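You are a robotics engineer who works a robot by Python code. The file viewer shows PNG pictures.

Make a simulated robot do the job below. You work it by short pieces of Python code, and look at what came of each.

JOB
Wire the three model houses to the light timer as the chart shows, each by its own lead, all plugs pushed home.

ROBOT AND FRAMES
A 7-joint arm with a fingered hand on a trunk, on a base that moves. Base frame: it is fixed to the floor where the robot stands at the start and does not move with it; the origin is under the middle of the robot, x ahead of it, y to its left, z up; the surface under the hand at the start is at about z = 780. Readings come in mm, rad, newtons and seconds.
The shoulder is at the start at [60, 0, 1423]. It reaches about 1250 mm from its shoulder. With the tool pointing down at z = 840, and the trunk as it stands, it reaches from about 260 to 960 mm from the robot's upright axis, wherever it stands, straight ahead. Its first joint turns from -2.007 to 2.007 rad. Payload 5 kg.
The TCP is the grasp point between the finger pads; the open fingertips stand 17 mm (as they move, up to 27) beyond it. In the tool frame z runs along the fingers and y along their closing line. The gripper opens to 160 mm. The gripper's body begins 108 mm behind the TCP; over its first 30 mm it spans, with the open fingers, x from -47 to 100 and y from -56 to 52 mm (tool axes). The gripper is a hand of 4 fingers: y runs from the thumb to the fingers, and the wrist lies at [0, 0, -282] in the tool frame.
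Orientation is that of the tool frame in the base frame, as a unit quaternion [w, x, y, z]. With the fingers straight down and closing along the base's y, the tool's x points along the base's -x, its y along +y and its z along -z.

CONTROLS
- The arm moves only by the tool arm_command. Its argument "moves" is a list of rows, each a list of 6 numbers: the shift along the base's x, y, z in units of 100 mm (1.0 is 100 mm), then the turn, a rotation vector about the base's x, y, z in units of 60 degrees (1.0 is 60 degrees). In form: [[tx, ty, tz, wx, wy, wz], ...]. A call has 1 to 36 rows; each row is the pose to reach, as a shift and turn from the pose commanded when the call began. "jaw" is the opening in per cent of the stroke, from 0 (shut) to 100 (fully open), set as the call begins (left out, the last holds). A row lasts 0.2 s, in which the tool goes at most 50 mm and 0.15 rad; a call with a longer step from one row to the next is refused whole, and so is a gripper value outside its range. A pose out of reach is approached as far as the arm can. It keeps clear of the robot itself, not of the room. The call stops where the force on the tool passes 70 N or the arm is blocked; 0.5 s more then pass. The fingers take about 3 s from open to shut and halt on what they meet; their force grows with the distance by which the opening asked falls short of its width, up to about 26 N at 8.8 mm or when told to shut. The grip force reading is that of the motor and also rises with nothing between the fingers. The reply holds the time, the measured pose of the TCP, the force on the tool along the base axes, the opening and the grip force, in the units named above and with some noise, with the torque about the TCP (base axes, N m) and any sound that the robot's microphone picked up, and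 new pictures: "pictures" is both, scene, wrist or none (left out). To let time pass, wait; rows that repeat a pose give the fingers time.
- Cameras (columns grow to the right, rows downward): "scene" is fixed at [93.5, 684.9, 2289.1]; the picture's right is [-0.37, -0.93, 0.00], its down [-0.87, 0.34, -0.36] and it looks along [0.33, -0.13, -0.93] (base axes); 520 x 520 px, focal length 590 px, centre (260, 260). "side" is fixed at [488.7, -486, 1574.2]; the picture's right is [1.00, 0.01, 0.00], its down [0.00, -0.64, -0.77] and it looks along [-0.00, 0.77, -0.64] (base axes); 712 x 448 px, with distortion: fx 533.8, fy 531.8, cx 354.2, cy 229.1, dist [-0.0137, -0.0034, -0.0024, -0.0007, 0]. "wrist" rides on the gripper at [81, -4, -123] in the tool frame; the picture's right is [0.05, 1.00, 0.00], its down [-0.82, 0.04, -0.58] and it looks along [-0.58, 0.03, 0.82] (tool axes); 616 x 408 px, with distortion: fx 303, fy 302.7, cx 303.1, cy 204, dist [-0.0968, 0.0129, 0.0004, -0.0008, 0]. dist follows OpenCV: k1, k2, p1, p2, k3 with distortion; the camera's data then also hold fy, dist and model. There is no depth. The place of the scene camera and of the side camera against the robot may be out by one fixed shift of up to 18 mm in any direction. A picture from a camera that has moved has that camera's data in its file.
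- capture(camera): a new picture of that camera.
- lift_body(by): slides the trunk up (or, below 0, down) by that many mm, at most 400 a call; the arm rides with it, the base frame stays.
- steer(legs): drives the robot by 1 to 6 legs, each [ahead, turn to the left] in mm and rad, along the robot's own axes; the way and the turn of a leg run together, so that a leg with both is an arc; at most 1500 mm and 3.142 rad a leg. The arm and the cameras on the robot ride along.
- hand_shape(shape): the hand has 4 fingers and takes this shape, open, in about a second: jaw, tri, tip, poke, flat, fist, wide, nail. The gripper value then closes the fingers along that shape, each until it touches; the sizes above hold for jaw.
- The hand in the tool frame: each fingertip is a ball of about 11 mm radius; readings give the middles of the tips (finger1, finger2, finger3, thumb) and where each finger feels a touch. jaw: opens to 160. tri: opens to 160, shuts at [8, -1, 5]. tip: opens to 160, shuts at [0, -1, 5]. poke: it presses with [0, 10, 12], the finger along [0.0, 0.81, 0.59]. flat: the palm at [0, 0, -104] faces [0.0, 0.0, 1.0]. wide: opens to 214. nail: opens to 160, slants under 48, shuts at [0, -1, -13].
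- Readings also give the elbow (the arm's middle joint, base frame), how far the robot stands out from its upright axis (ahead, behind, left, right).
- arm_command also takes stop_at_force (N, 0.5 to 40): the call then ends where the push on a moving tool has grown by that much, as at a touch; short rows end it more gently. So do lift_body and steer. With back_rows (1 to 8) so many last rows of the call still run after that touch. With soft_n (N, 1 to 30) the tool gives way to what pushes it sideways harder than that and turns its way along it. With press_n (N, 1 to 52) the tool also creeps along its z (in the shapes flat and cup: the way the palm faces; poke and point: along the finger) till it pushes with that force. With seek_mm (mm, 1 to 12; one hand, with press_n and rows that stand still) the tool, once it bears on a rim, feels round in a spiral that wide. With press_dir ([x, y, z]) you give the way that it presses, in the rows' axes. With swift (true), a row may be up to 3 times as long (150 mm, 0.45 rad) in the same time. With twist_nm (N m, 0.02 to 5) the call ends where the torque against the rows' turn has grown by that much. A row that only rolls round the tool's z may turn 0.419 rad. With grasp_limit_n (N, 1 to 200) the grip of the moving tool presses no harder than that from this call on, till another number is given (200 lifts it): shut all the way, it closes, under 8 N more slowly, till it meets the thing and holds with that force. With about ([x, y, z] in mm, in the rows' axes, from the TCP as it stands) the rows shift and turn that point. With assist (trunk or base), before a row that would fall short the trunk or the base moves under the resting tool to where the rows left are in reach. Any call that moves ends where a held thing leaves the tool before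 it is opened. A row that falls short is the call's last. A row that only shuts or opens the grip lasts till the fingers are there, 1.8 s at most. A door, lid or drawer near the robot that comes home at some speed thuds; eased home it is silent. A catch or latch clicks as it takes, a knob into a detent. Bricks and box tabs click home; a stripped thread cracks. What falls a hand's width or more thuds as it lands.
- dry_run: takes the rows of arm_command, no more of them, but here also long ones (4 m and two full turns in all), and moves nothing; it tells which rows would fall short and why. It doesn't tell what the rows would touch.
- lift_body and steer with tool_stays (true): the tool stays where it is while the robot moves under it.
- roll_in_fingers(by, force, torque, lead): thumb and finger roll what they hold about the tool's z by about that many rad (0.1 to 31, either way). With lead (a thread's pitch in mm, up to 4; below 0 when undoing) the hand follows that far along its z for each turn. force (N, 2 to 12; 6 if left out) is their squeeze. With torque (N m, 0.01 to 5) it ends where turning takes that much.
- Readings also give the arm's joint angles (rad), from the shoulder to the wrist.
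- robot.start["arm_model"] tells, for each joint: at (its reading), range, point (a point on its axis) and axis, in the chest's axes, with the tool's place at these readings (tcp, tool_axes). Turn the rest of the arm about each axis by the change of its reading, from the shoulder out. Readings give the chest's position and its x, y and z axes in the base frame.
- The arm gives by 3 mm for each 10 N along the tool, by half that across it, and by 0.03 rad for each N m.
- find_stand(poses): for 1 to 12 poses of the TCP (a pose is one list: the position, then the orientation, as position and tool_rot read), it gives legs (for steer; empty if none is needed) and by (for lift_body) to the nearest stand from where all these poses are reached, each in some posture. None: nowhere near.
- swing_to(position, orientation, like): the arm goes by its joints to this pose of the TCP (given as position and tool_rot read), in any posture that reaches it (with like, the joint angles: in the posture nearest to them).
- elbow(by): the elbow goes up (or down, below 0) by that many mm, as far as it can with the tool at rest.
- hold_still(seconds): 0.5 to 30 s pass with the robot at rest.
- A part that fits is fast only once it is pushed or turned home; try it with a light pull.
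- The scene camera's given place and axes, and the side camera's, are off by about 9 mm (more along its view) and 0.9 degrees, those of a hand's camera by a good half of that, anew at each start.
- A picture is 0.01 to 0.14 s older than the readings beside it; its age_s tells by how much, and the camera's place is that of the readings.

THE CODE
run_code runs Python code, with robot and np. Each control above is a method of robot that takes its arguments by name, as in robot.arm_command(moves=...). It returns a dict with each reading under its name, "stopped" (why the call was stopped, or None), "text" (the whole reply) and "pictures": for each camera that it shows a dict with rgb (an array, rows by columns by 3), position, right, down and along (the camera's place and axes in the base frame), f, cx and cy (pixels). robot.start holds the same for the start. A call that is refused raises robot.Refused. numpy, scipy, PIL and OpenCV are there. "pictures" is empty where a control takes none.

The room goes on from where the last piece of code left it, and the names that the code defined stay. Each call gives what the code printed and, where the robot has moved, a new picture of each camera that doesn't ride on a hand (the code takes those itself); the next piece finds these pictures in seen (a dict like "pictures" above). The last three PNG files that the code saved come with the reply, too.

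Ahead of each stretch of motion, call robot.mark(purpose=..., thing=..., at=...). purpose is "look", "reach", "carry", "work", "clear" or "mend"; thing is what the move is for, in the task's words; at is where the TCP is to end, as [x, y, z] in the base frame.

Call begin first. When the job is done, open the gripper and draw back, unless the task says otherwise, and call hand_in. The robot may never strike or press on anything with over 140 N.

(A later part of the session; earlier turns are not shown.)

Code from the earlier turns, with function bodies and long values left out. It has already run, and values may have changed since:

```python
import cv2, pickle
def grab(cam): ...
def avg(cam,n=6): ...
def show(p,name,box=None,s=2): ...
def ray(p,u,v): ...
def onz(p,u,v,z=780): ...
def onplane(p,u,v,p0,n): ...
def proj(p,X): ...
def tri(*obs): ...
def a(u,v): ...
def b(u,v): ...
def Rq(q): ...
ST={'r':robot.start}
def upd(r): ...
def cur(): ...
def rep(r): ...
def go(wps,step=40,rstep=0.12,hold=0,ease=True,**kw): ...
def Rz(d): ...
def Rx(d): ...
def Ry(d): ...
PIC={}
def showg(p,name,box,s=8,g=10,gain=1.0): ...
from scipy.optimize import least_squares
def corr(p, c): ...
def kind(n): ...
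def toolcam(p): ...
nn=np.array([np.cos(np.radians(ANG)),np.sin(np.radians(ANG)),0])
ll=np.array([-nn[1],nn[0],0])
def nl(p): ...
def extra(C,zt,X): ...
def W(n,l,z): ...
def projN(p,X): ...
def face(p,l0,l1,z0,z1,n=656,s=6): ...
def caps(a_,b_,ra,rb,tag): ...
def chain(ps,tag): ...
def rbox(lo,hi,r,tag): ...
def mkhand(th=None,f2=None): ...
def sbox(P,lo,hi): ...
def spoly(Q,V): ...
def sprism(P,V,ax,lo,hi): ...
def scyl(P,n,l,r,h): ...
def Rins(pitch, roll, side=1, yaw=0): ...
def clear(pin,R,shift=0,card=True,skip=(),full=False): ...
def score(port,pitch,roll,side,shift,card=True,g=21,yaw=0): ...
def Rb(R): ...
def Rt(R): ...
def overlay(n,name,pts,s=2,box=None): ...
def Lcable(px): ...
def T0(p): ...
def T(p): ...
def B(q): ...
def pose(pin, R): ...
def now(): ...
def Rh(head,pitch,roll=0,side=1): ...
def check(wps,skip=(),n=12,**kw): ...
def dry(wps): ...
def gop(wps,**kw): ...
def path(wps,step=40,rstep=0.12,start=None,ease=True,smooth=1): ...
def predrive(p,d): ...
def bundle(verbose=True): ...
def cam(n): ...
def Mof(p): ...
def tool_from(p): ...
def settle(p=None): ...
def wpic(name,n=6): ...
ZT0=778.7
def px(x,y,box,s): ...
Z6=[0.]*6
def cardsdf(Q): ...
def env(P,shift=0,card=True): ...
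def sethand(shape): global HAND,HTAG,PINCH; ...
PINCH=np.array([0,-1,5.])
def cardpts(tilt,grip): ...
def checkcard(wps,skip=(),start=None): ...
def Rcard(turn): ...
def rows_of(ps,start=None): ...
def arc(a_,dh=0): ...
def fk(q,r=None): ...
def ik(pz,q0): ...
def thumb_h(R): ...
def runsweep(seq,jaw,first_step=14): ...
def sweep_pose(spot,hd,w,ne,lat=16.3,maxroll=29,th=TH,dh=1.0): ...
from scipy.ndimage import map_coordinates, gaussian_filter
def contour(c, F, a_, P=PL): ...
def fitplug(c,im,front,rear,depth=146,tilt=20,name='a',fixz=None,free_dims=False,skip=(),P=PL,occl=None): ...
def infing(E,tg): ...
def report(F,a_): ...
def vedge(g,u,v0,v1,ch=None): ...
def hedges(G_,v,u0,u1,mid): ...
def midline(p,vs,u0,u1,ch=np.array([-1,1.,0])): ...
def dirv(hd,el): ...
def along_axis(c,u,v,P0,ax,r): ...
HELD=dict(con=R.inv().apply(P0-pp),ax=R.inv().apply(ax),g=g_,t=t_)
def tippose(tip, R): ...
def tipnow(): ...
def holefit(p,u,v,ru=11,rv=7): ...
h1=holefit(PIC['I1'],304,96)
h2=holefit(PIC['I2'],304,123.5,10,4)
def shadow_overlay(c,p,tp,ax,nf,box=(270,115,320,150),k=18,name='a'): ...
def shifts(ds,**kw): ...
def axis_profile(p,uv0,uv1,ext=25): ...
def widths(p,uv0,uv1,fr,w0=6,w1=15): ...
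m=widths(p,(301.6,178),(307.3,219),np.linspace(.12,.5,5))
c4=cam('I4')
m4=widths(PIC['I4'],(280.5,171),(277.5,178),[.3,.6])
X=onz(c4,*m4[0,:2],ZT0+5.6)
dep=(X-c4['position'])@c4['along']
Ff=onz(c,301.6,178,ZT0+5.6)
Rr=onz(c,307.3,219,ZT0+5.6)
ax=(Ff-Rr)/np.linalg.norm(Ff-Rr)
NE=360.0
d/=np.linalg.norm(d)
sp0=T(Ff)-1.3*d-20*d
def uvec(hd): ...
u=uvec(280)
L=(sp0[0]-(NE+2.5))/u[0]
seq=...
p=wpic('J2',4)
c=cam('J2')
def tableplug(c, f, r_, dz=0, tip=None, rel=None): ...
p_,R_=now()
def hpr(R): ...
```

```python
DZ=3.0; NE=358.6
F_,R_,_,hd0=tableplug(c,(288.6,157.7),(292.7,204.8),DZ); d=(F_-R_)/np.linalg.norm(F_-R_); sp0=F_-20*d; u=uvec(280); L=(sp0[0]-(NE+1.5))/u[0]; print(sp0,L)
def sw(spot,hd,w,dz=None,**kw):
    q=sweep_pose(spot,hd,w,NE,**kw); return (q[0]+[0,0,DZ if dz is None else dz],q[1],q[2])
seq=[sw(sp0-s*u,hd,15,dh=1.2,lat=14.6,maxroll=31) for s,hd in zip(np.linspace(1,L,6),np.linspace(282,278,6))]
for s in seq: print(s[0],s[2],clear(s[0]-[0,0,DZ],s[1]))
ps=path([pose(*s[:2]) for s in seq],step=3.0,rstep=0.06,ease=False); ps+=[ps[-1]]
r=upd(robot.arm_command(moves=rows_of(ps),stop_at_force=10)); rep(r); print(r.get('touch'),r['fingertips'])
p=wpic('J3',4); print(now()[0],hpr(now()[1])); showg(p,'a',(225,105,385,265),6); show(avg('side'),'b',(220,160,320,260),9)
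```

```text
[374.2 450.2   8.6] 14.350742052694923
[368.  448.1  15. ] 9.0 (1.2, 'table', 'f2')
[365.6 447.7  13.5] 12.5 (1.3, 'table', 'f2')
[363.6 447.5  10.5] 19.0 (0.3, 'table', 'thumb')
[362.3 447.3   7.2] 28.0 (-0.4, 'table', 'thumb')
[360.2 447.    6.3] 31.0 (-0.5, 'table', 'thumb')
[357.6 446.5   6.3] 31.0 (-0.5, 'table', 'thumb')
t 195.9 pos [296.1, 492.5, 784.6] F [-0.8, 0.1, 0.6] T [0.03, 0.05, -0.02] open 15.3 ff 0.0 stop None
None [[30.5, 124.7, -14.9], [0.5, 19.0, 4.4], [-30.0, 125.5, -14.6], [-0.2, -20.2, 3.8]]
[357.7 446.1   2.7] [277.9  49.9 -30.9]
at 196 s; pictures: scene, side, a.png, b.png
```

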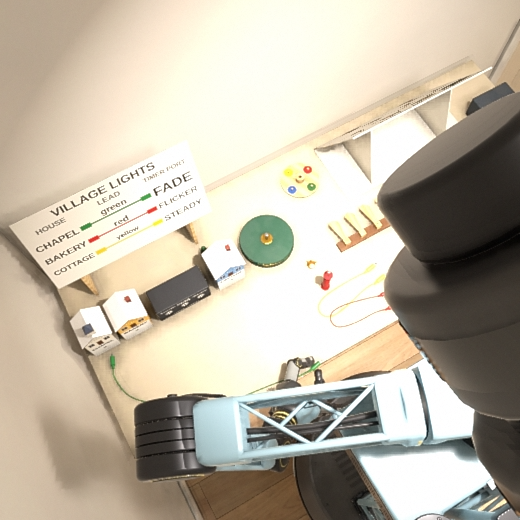

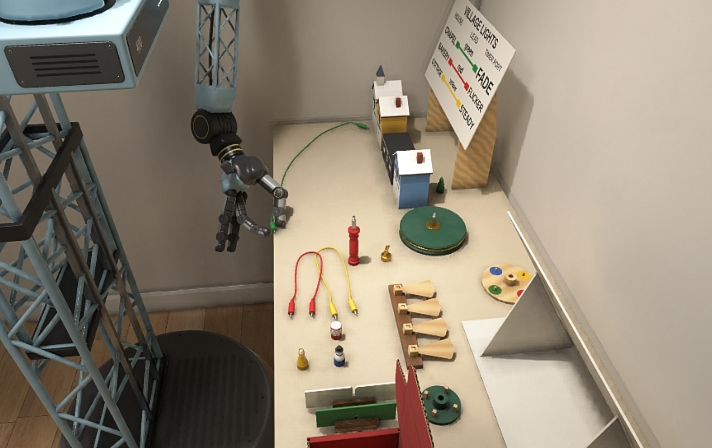

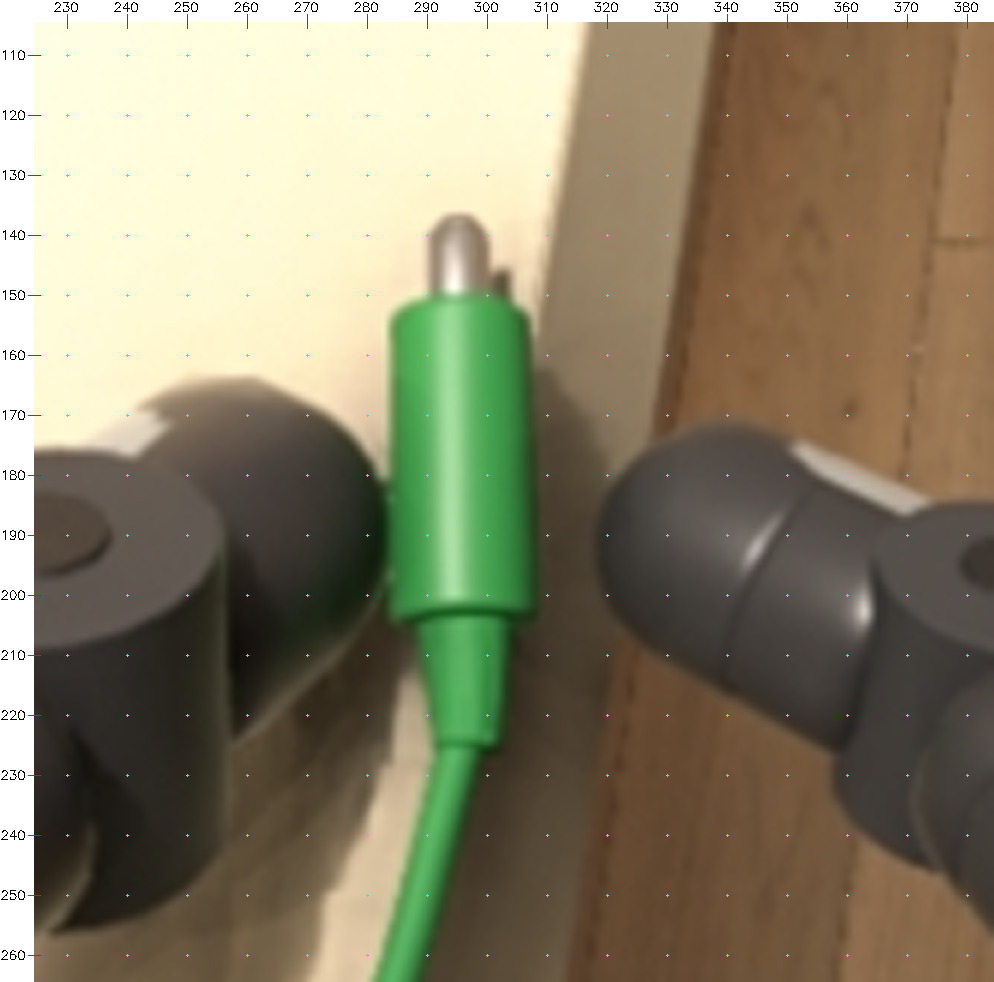

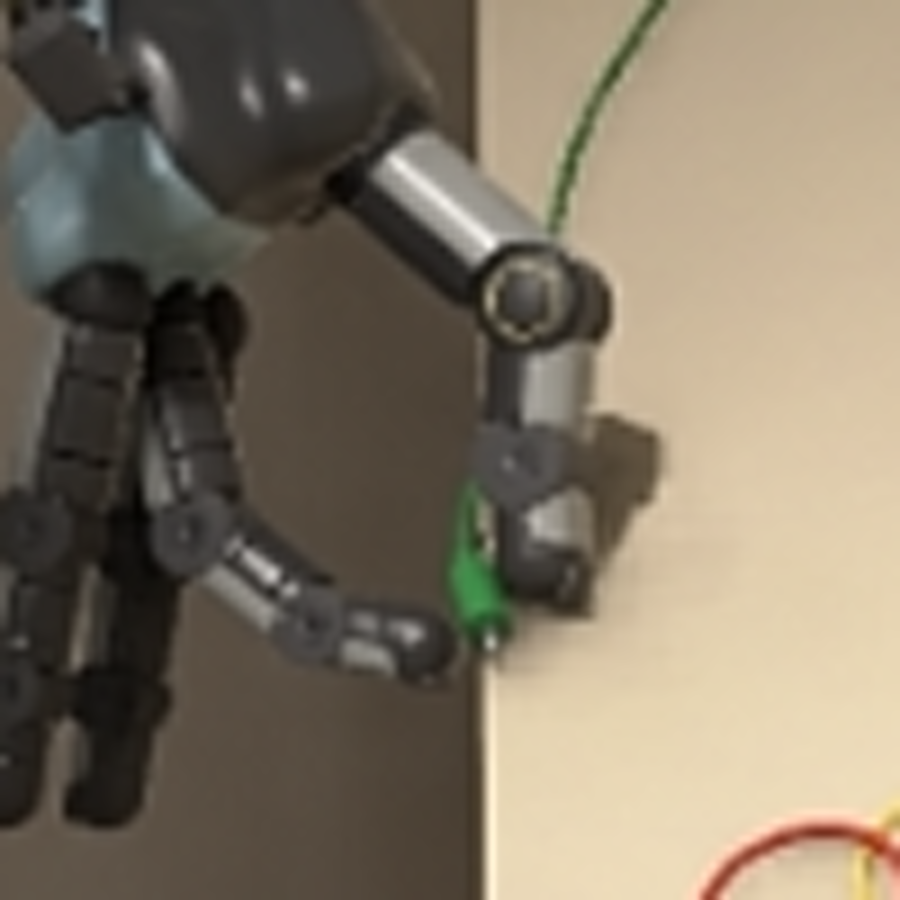

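```python
c=cam('J3'); p=PIC['J3']
def level_plug(c,f,r_,L=25.45,R=5.55):
    # plug assumed level; f,r_: near-rim centre pixels; returns axis points front,rear (table frame)
    def res(x):
        F_=x[:3]; d=np.array([np.cos(x[3]),np.sin(x[3]),0]); o=T(c['position']); out=[]
        for X,uv in((F_,f),(F_-L*d,r_)):
            w=o-X; w-=(w@d)*d; w/=np.linalg.norm(w); out+=list(proj(c,B(X+R*w))-uv)
        return out
    a,b=T(onz(c,*f,ZT0+10)),T(onz(c,*r_,ZT0+10)); s=least_squares(res,np.r_[a,np.arctan2(*(a-b)[[1,0]])]); x=s.x
    return x[:3],np.array([np.cos(x[3]),np.sin(x[3]),0])
def offs(F_,d,key):
    p_=T(PIC[key]['tcp']+PIC[key]['R'].apply(PINCH)); R_=Rt(PIC[key]['R']); g=(F_-p_)@d; o=F_-g*d-p_; ot=R_.inv().apply(o); a_=R_.inv().apply(d)
    up=np.array([a_[2],0,-a_[0]]); up/=np.linalg.norm(up)
    print(key,'front',F_,'hd',round(np.degrees(np.arctan2(d[1],d[0]))%360,1),'g',round(g,1),'up',round(ot@up,1),'y',round(ot[1],1),'off(table)',o)
    return g,o
for k,f,r_ in(('J1',(301.4,176.8),(307.2,218.2)),('J2',(288.6,157.7),(292.7,204.8)),('J3',(295.2,149.8),(296.2,202.2))):
    offs(*level_plug(cam(k),f,r_),k)
print(widths(p,(295.4,150),(296.2,202),np.linspace(.1,.3,3))[:,2])
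print([T(onz(c,*uv,ZT0)) for uv in[(316,110),(308.5,160),(273,250)]])
```

```text
J1 front [390.5 436.2   7.5] hd 297.1 g 18.4 up -34.5 y 4.8 off(table) [ -1.8  -0.9 -34.8]
J2 front [380.3 431.3   9.2] hd 288.2 g 20.1 up -9.0 y -3.6 off(table) [ 5.1  1.7 -8.1]
J3 front [359.4 429.8   9.4] hd 281.9 g 16.4 up 6.6 y -1.9 off(table) [-1.7 -0.4  6.7]
[23.6 23.8 24. ]
[array([357.7, 400.5,   0. ]), array([357.3, 428.7,   0. ]), array([369.2, 475.6,   0. ])]
at 196 s; pictures: none, as the robot has not moved
```

```python
F_,d=level_plug(c,(295.2,149.8),(296.2,202.2)); Rn=Rh(281.5,50,-31); a_=Rn.inv().apply(d); up=Rn.apply(np.array([a_[2],0,-a_[0]]))
tgt=F_-20.5*d-1.8*up; print(tgt,up)
r=gop([(tgt,Rn)],step=2.5,hold=1); print(r.get('touch'))
p=wpic('J4',3); showg(p,'b',(225,105,385,265),6); print(now()[0])
r=upd(robot.arm_command(moves=[Z6]*3,jaw=0,grasp_limit_n=12)); rep(r); print(r.get('touch'),r['fingertips']); p=wpic('J5',4); showg(p,'a',(225,105,385,265),6)
```

```text
[356.1 450.    7.9] [-0.5 -0.1  0.9]
t 197.1 pos [292.8, 494.9, 789.8] F [0.4, 0.4, -0.4] T [0.0, -0.02, -0.01] open 15.0 ff 0.1 stop None
  pinch [356.5 450.3   8.7]
None
[355.9 449.7   7.6]
t 198.9 pos [292.8, 494.8, 789.8] F [0.5, -0.4, -0.2] T [-0.01, -0.04, 0.04] open 6.8 ff 12.1 stop None
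[None, [-0.4, 7.0, 6.8], None, [-0.7, -5.0, 5.1]] [[29.9, 99.8, 1.9], [0.1, 14.4, 6.6], [-30.1, 100.3, 1.7], [-0.2, -14.4, 4.0]]
at 199 s; pictures: scene, side, b.png, a.png
```

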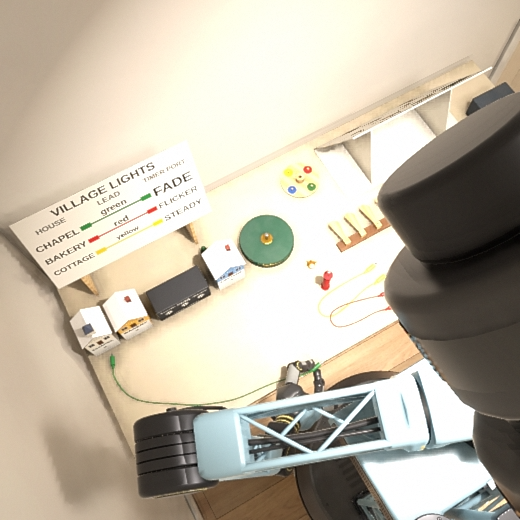

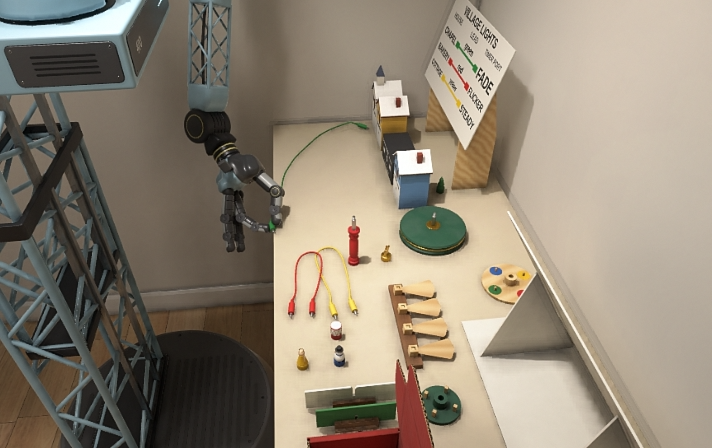

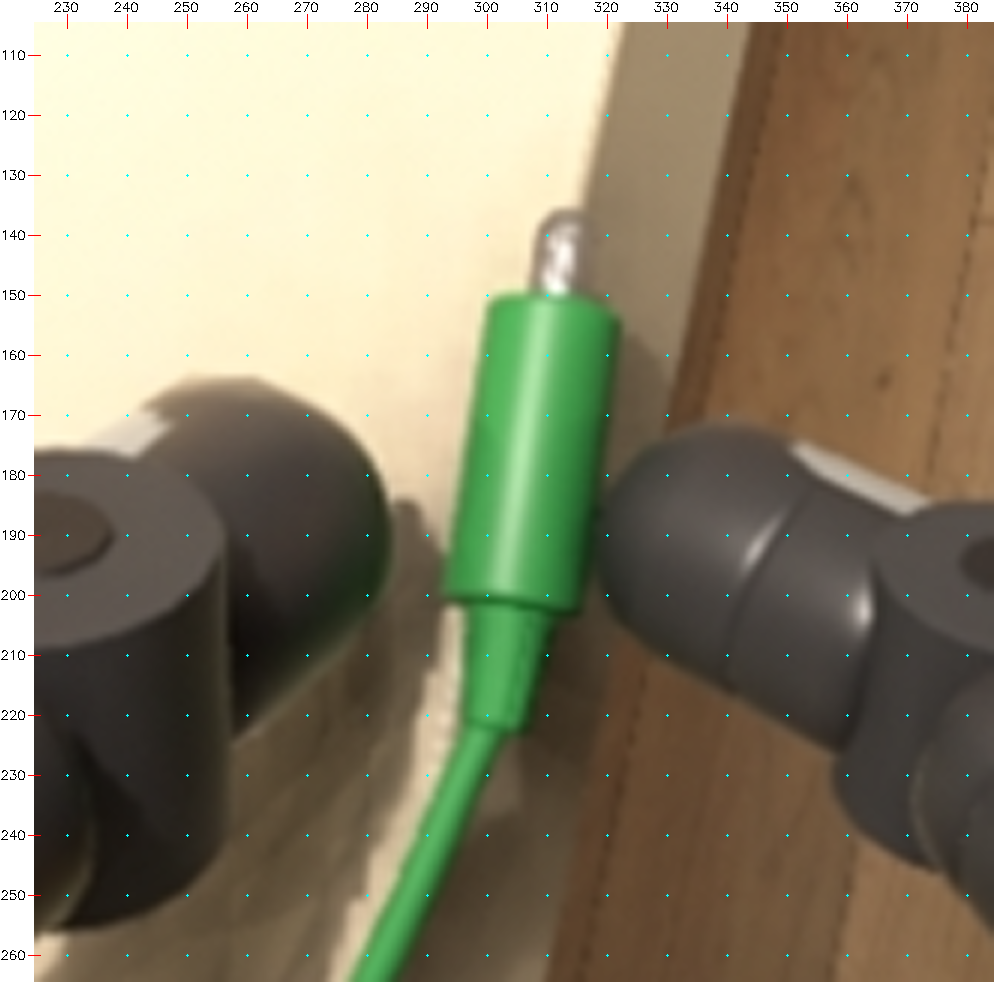

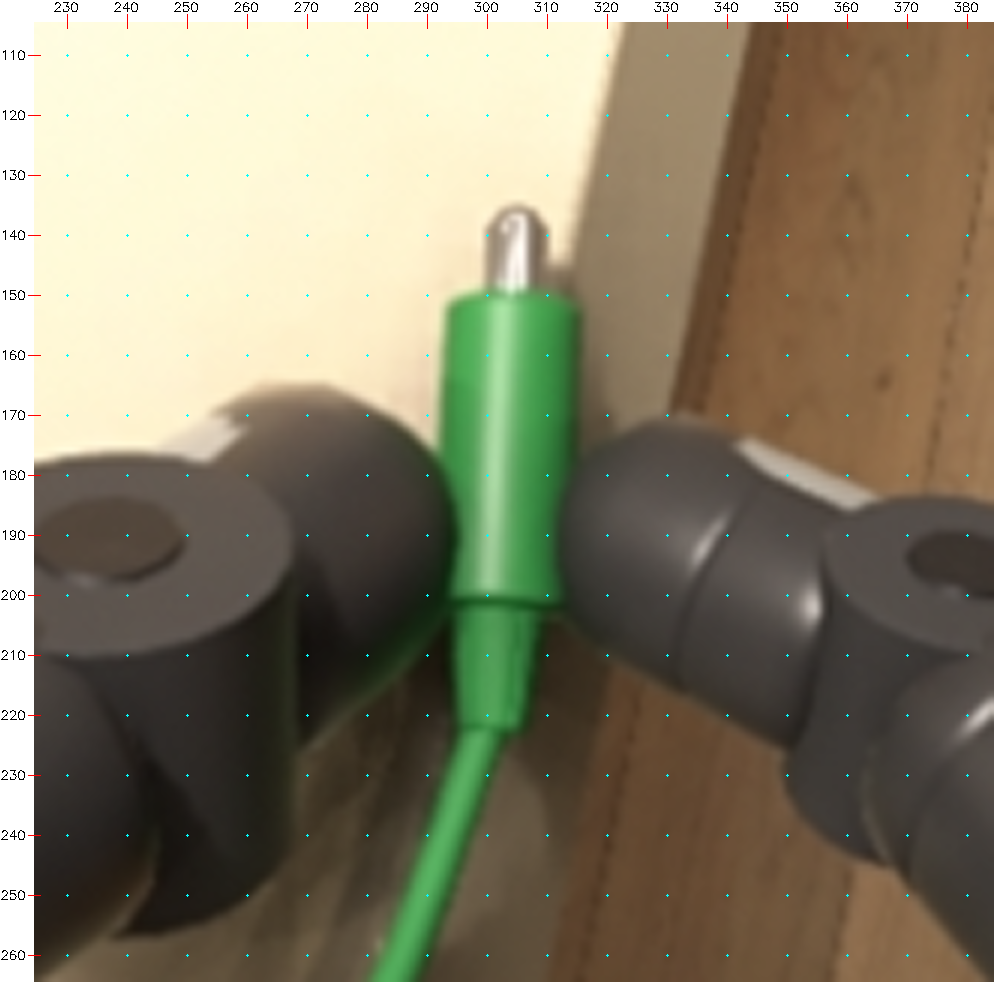

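```python
offs(*level_plug(cam('J5'),(304.4,149.4),(301.8,200.5)),'J5'); offs(*level_plug(cam('J4'),(311.2,149.7),(304,200.8)),'J4')
p_,R_=now()
wH=[(p_+[-3,0,22],Rh(281,50,-25)),((400,520,160),Rh(281,50,-8)),((440,620,400),Rh(281,48,0)),((440,620,570),Rh(281,46,0)),((420,520,635),Rh(281,45,0)),((403,412,630),Rh(281,45,0))]
print(check(wH[1:],start=pose(*wH[0]))); t_=dry(wH); print(t_)
robot.mark(purpose='carry',thing='green lead, first plug to the CHAPEL port',at=[float(x) for x in pose((630,886,33),Rh(0,42))[0]])
if 'every row' in t_:
    ps=path([pose(*wH[0])],step=9,ease=False); ps+=path([pose(*w) for w in wH[1:]],step=30,start=ps[-1],smooth=4); print(len(ps))
    r=upd(robot.arm_command(moves=rows_of(ps))); rep(r); print(r.get('touch'),r['fingertips'],r['joint angles']); r=upd(robot.hold_still(seconds=1.0))
    wpic('J6',1); print(now()[0]); showg(PIC['J6'],'a',(225,105,385,265),6)
```

```text
J5 front [357.7 430.5   8.3] hd 280.8 g 19.1 up 1.7 y 1.2 off(table) [-1.9 -0.4  0.9]
J4 front [355.2 429.6   6.4] hd 275.0 g 20.0 up 0.3 y 2.7 off(table) [-2.4 -0.2 -1.2]
((26.1, 'table', 'f2'), [357.0, 455.0, 39.0])
every row is in reach
fingertips at the last pose, as now bent (base frame): [[259.0, 410.0, 1433.0], [334.0, 455.0, 1410.0], [246.0, 450.0, 1390.0], [362.0, 466.0, 1411.0]]
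32
t 205.8 pos [347.5, 464.1, 1413.4] F [-0.5, -0.5, 0.5] T [0.02, -0.01, 0.02] open 6.7 ff 11.8 stop None
[None, [0.5, 7.0, 6.0], None, [-0.7, -5.1, 5.5]] [[30.2, 95.3, 4.8], [0.1, 14.4, 6.6], [-30.0, 96.2, 4.3], [-0.2, -14.4, 4.0]] [-0.447, 0.031, 0.394, 2.372, -0.625, 1.344, -2.143]
[404.8 412.9 631.7]
at 207 s; pictures: scene, side, a.png
```

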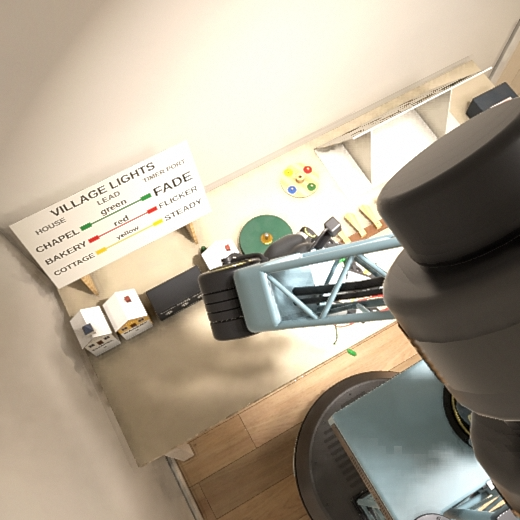

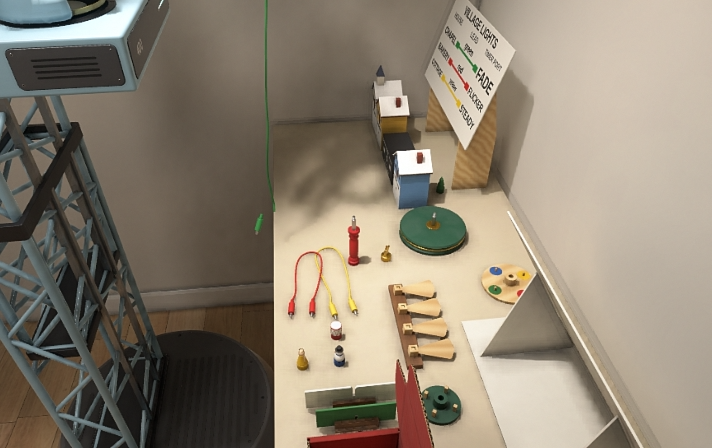

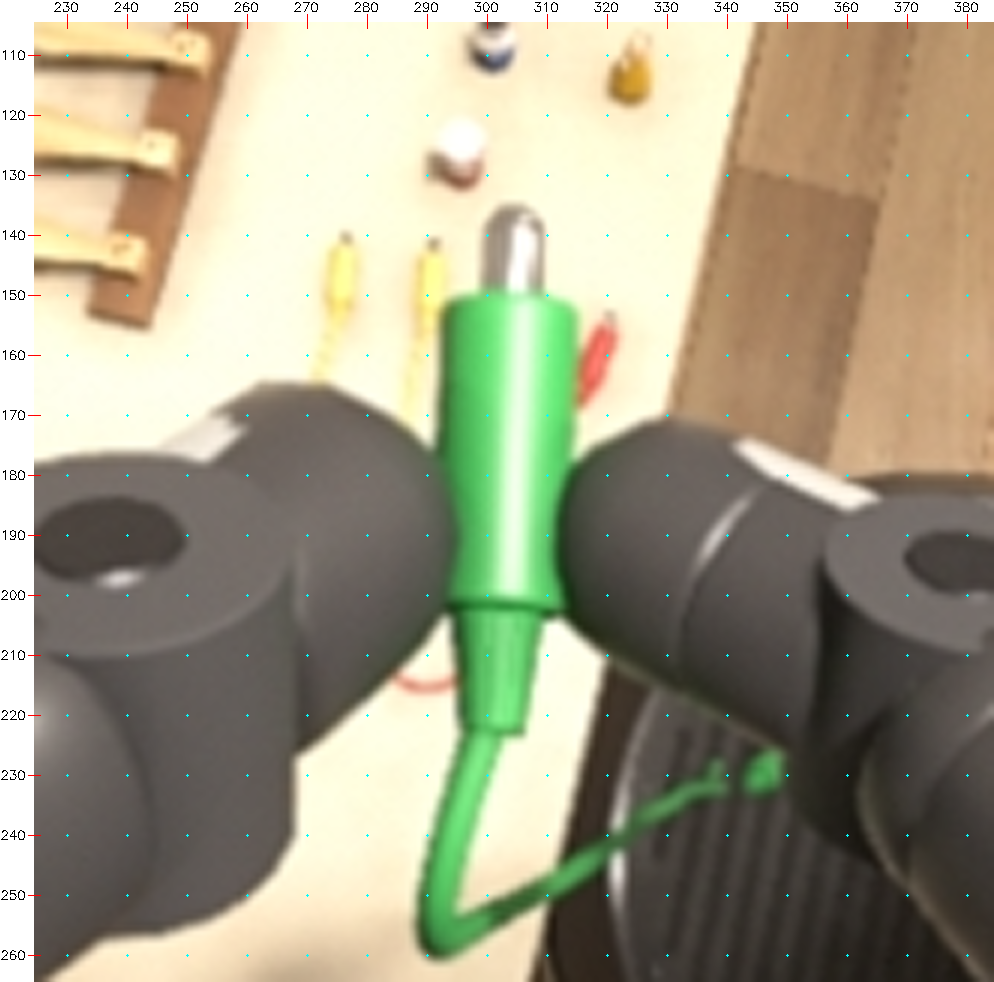

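```python
def tailpos(n=1):
    out=[]
    for i in range(n):
        sd=grab('side'); g=sd['rgb'].astype(int); m=(g[...,1]-g[...,0]>35)&(g[...,1]-g[...,2]>25); m[:190]=0; m[:,340:]=0; m[260:]=0
        m=cv2.erode(m.astype(np.uint8),np.ones((3,3),np.uint8)); Y,X=np.nonzero(m); out.append((round(X.mean(),1),round(Y.mean(),1)) if len(X) else None)
    return out
r=upd(robot.hold_still(seconds=4.0))
for i in range(5):
    print(tailpos(2)); r=upd(robot.hold_still(seconds=0.5))
print(r['touch'],r['fingertips'],r['time'])
wpic('J7',1); showg(PIC['J7'],'a',(225,105,385,285),6)
```

```text
[None, (np.float64(276.8), np.float64(201.5))]
[(np.float64(310.0), np.float64(192.5)), None]
[(np.float64(306.0), np.float64(193.0)), None]
[(np.float64(300.0), np.float64(196.0)), (np.float64(299.1), np.float64(196.0))]
[(np.float64(296.4), np.float64(197.3)), (np.float64(295.7), np.float64(197.7))]
[None, [-0.2, 7.3, 6.3], None, [-1.0, -5.2, 4.7]] [[30.2, 95.3, 4.8], [0.1, 14.4, 6.6], [-29.8, 95.0, 5.4], [-0.2, -14.4, 4.0]] 220.2
at 221 s; pictures: scene, side, a.png
```

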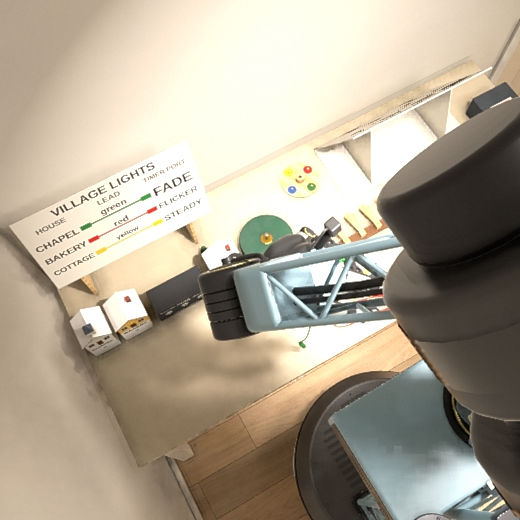

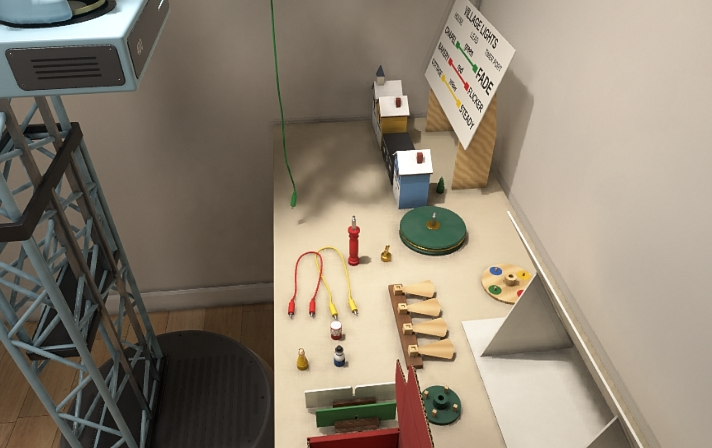

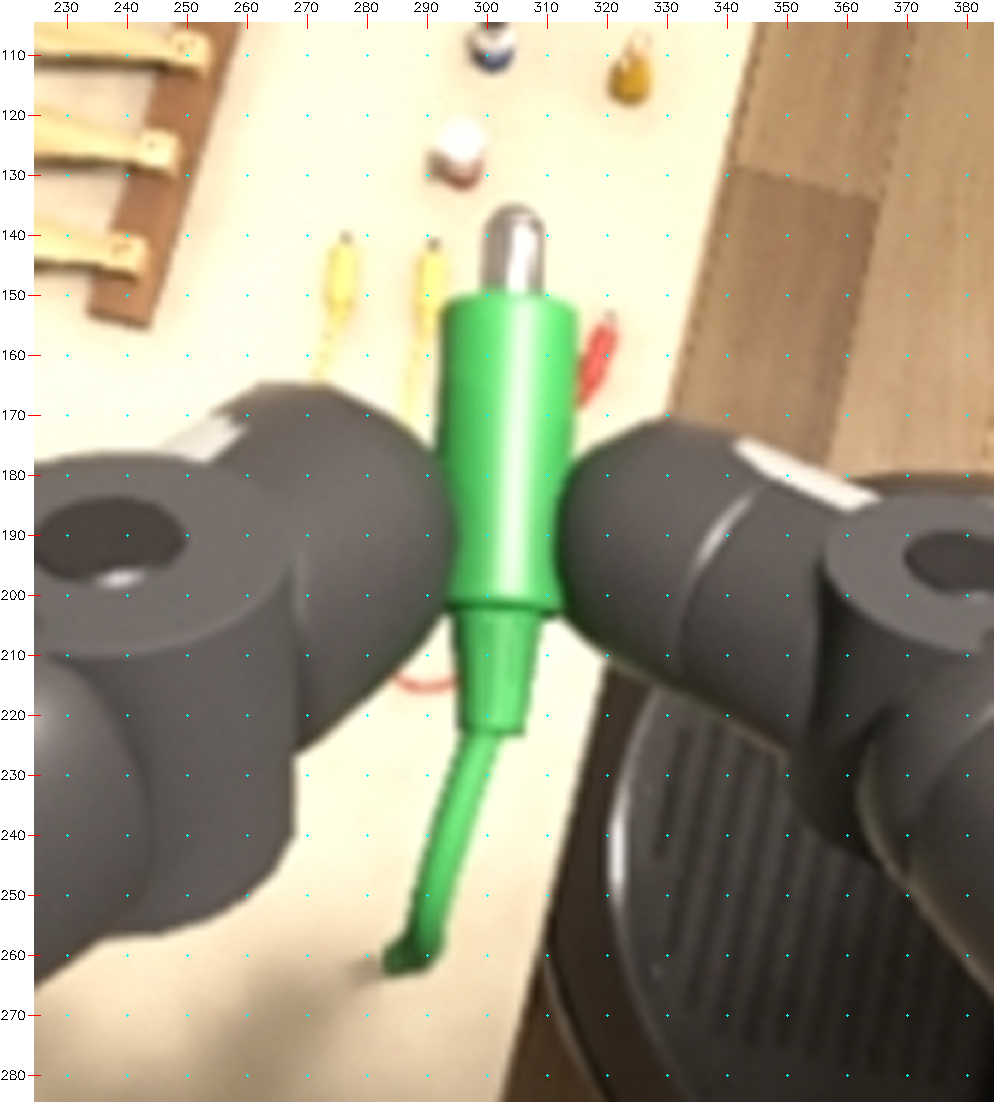

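```python
r=upd(robot.hold_still(seconds=14.0)); print(tailpos(4))
PG=46
wI=[((407,417,597),Rh(282,45)),((410,505,545),Rh(290,45)),((418,650,405),Rh(312,PG)),((436,795,265),Rh(345,PG)),((485,868,165),Rh(358,PG)),((568,884,72),Rh(358,PG)),((612,885.5,40),Rh(358,PG))]
ps=path([pose(*w) for w in wI],step=27,smooth=2); print(len(ps),check(wI),dry(wI))
for hd in(-3,-4,-5):
    for pt in(44,46,48): print(hd,pt,clear(np.array([639,884.9-20*np.sin(np.radians(hd)),35]),Rh(hd,pt),card=False,full=True)[:4])
```

```text
[(np.float64(291.1), np.float64(200.9)), (np.float64(291.2), np.float64(200.6)), (np.float64(291.1), np.float64(200.9)), (np.float64(291.1), np.float64(200.9))]
33 ((9.0, 'wall', 'thumb'), [612.0, 886.0, 40.0]) every row is in reach
fingertips at the last pose, as now bent (base frame): [[523.0, 862.0, 841.0], [496.0, 940.0, 818.0], [482.0, 858.0, 798.0], [491.0, 969.0, 820.0]]
-3 44 [(-1.7, 'bak', 'curl'), (7.2, 'cha', 'thumb'), (7.3, 'table', 'curl'), (7.9, 'wall', 'thumb')]
-3 46 [(-0.9, 'bak', 'curl'), (6.4, 'table', 'curl'), (7.3, 'cha', 'thumb'), (7.8, 'wall', 'thumb')]
-3 48 [(0.0, 'bak', 'curl'), (5.5, 'table', 'curl'), (7.3, 'cha', 'thumb'), (7.8, 'wall', 'thumb')]
-4 44 [(0.1, 'bak', 'curl'), (6.7, 'wall', 'wrist'), (6.9, 'cha', 'thumb'), (7.3, 'table', 'curl')]
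-4 46 [(1.0, 'bak', 'curl'), (6.2, 'wall', 'wrist'), (6.4, 'table', 'curl'), (6.9, 'cha', 'thumb')]
-4 48 [(1.9, 'bak', 'curl'), (5.5, 'table', 'curl'), (5.7, 'wall', 'wrist'), (7.0, 'cha', 'thumb')]
-5 44 [(2.1, 'bak', 'curl'), (2.9, 'wall', 'wrist'), (6.6, 'cha', 'thumb'), (7.3, 'table', 'curl')]
-5 46 [(2.2, 'wall', 'wrist'), (2.9, 'bak', 'curl'), (6.4, 'table', 'curl'), (6.6, 'cha', 'thumb')]
-5 48 [(1.7, 'wall', 'wrist'), (3.8, 'bak', 'curl'), (5.5, 'table', 'curl'), (6.6, 'cha', 'thumb')]
at 235 s; pictures: scene, side
```

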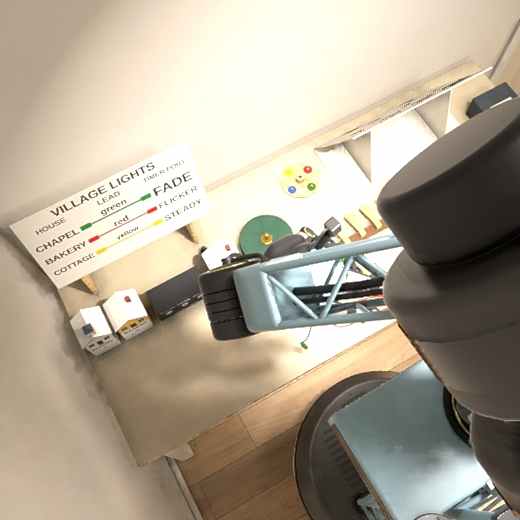

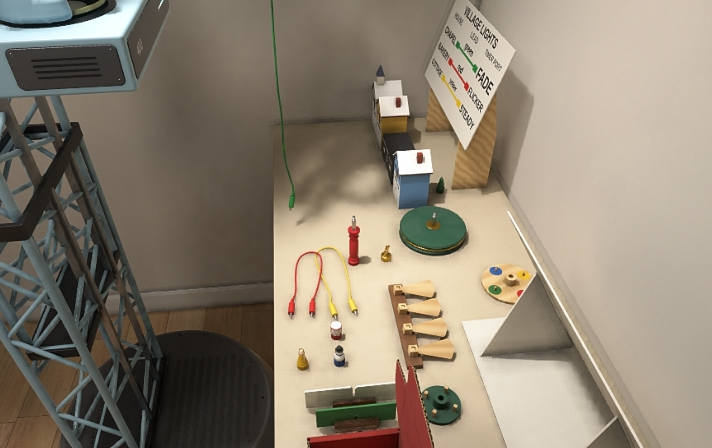

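```python
PIC['D6']=avg('side',2); PIC['S6']=avg('scene',2); X,e=tri((cam('D6'),291.1,201.5),(cam('S6'),304,346)); print(T(X),e)
dn=388-T(X)[0]; dn=max(dn,-25); print(dn)
wI=[((405+dn,417,597),Rh(282,45)),((410+dn,505,545),Rh(290,45)),((420+dn*.5,650,405),Rh(312,PG)),((438,795,265),Rh(345,PG)),((485,868,165),Rh(358,PG)),((568,884,72),Rh(358,PG)),((612,885.5,40),Rh(358,PG))]
ps=path([pose(*wI[0])],step=7,ease=False)[:-1]; ps+=path([pose(*w) for w in wI[1:]],step=29,smooth=2,start=ps[-1]); print(len(ps))
if len(ps)<=36 and 'every row' in dry(wI):
    r=upd(robot.arm_command(moves=rows_of(ps))); rep(r); print(r['joint angles'], r['touch'],r['fingertips'])
    p=wpic('K1',12); print(now()[0],hpr(now()[1])); show(p,'w',s=2); showg(p,'a',(245,85,345,235),s=7,g=10,gain=1.4)
```

```text
[406.  452.   64.5] [0.0, 0.0]
-17.981916079336827
35
t 242.6 pos [490.0, 953.9, 821.8] F [0.4, 0.5, 0.7] T [0.01, -0.03, 0.01] open 6.9 ff 11.8 stop None
[-0.927, 1.442, 0.192, 1.468, -1.894, 0.873, -1.967] [None, [-0.2, 5.7, 6.3], None, [-1.0, -4.7, 5.7]] [[30.2, 95.3, 4.8], [0.3, 13.6, 5.9], [-29.8, 95.0, 5.4], [-0.2, -14.4, 4.0]]
[610.3 884.1  39.8] [357.8  46.    0. ]
at 243 s; pictures: scene, side, w.png, a.png
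```

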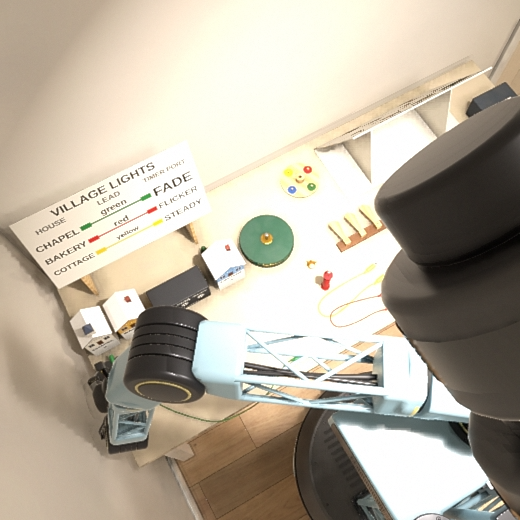

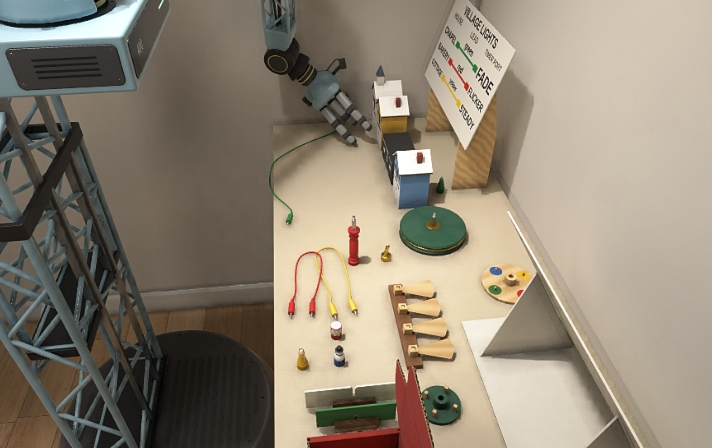

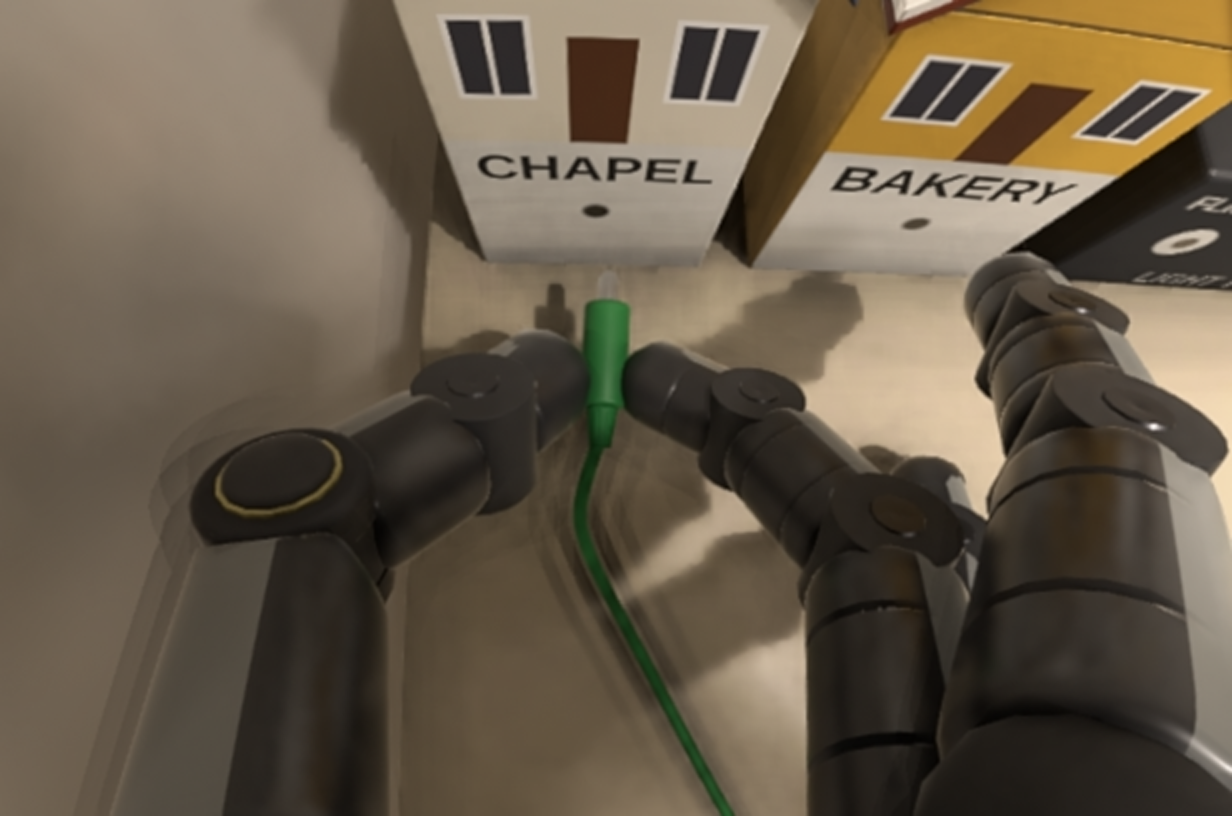

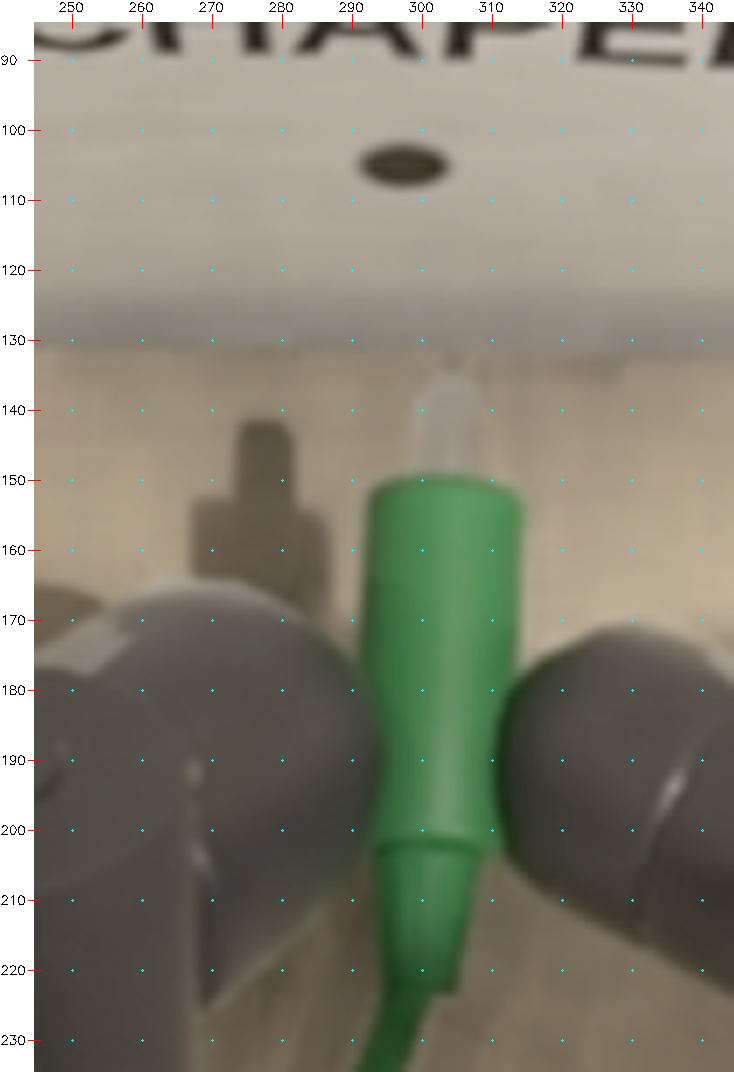

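```python
c=cam('K1'); p=PIC['K1']; g=p['rgb'].astype(float); G_=g.mean(2)
h=holefit(p,297.5,105); print(h)
ns=[T(onz(c,u,vedge(g,u,127,136,np.array([1,0,-1.])),ZT0))[0] for u in range(250,350,8) if not 292<u<314]; print(np.round(ns,1)); nf=np.median(ns)
print('hole',T(onplane(c,*h[:2],B((nf,0,0)),nn)), T(tri((c,*h[:2]),(cam('I2'),*h2[:2]),(cam('I1'),*h1[:2]))[0]))
for v in (144,146,148,150,156,158,160,162):
    e=hedges(G_,v,262,290,277); print(v,np.round(e,2),round(np.mean(e),2),T(onz(c,np.mean(e),v,ZT0)).round(2).tolist())
m=widths(p,(303.4,150),(301,201),np.linspace(.1,.4,4),8,14); print(m.round(2).tolist()); m2=widths(p,(301,201),(299.6,223),[.3,.6],3,9); print(m2.round(2).tolist())
pp,R=cur(); tc=(np.array(ST['r']['touch'][1])+ST['r']['touch'][3])/2; con=PINCH+(tc-np.array([0,-0.4,5.0]))*1.5; print('con',con,proj(c,pp+R.apply(con)))
def held_from(c,con_t,uv_f,uv_r,relp,key):
    pp,R=PIC[key]['tcp'],PIC[key]['R']; o,d1=ray(c,*uv_f); o,d2=ray(c,*uv_r); n1=np.cross(d1,d2); n1/=np.linalg.norm(n1); P0=pp+R.apply(con_t); P0=P0-((P0-o)@n1)*n1
    a0=R.apply([np.cos(np.radians(relp)),0,np.sin(np.radians(relp))]); y=R.apply([0,1,0.]); ax=a0-y*(a0@n1)/(y@n1); ax/=np.linalg.norm(ax); return P0,ax
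for relp in(44,47,50,53):
    P0,ax=held_from(c,con,m[0,:2],m2[1,:2],relp,'K1'); g_=along_axis(c,303.5,149.2,P0,ax,5.7); t_=along_axis(c,304,134.8,P0,ax,2.2); b_=along_axis(c,300.9,201.1,P0,ax,5.7)
    tp=T(P0+t_*ax); print(relp,'hd',round(np.degrees(np.arctan2(ax@ll,ax@nn)),1),'g',round(g_,1),'L',round(g_-b_,2),'NL',round(t_-g_,1),'tip',tp)
```

```text
(np.float64(297.37416899264156), np.float64(105.09327581832024), np.float64(12.83784850901129), np.float64(6.350951292999436))
[659.6 659.7 659.6 659.5 659.5 659.7 659.7 659.5 659.4 659.5 659.5]
hole [659.5 885.4  34.6] [656.2 885.3  40.1]
144 [273.6 281.5] 277.51 [651.04, 897.35, 0.0]
146 [273.2 281.9] 277.55 [649.67, 897.3, 0.0]
148 [273.1 281.9] 277.51 [648.31, 897.3, 0.0]
150 [273.  281.9] 277.47 [646.95, 897.29, 0.0]
156 [266.8 286.3] 276.56 [642.9, 897.79, 0.0]
158 [266.8 286.9] 276.86 [641.56, 897.57, 0.0]
160 [266.8 287.1] 276.93 [640.23, 897.5, 0.0]
162 [266.8 287.1] 276.96 [638.9, 897.45, 0.0]
[[303.16, 155.1, 22.6], [302.87, 160.2, 22.7], [302.73, 165.3, 22.9], [302.54, 170.4, 23.0]]
[[302.28, 207.71, 10.8], [301.46, 214.28, 10.0]]
con [-0.9  0.5  6.7] [302.3 191.7]
44 hd -1.4 g 19.9 L 25.53 NL 8.8 tip [639.4 882.2  39.1]
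47 hd -1.5 g 20.0 L 25.98 NL 9.3 tip [639.9 882.1  37.6]
50 hd -1.6 g 20.1 L 26.53 NL 9.8 tip [640.5 882.   36. ]
53 hd -1.7 g 20.4 L 27.17 NL 10.3 tip [641.2 882.   34.4]
at 243 s; pictures: none, as the robot has not moved
```

```python
def sethe(P0,ax,g_,t_,key):
    global HELD
    pp,R=PIC[key]['tcp'],PIC[key]['R']; HELD=dict(con=R.inv().apply(P0-pp),ax=R.inv().apply(ax),g=g_,t=t_); HELD['tip']=HELD['con']+HELD['ax']*t_; print(HELD)
P0,ax=held_from(c,con,m[0,:2],m2[1,:2],45.8,'K1'); sethe(P0,ax,19.95,29.05,'K1'); print(tipnow())
HOLE=np.array([659.4,885.3,34.3]); R5=Rh(-4.2,45.5,0); w=[tippose(HOLE+[-2.7,0.15,0],R5)]; print(w[0][0],check(w), R5.apply(HELD['ax']))
r=gop(w,step=4,rstep=0.03,stop_at_force=3); print(r['fingertips'],r['touch'])
p=wpic('K2',12); c=cam('K2'); print(tipnow(),hpr(now()[1])); showg(p,'a',(265,105,340,220),s=9,g=10,gain=1.4)
```

```text
{'con': array([-0.9,  0.3,  6.7]), 'ax': array([ 0.7, -0. ,  0.7]), 'g': 19.95, 't': 29.05, 'tip': array([19.3, -0. , 27.5])}
[639.8 882.1  38.2]
[627.4 888.5  36.1] ((3.4, 'wall', 'wrist'), [627.0, 889.0, 36.0]) [ 1.  -0.1 -0. ]
t 244.1 pos [505.8, 961.3, 818.1] F [-1.0, 0.7, -0.8] T [0.0, 0.0, 0.01] open 6.9 ff 12.1 stop None
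  pinch [627.6 889.9  35.8]
[[30.2, 95.3, 4.8], [0.3, 13.6, 5.9], [-29.8, 95.0, 5.4], [-0.2, -14.4, 4.0]] [None, [-0.9, 5.6, 5.9], None, [-0.6, -5.9, 4.3]]
[654.8 885.8  34.2] [356.   45.5   0.1]
at 244 s; pictures: scene, side, a.png
```

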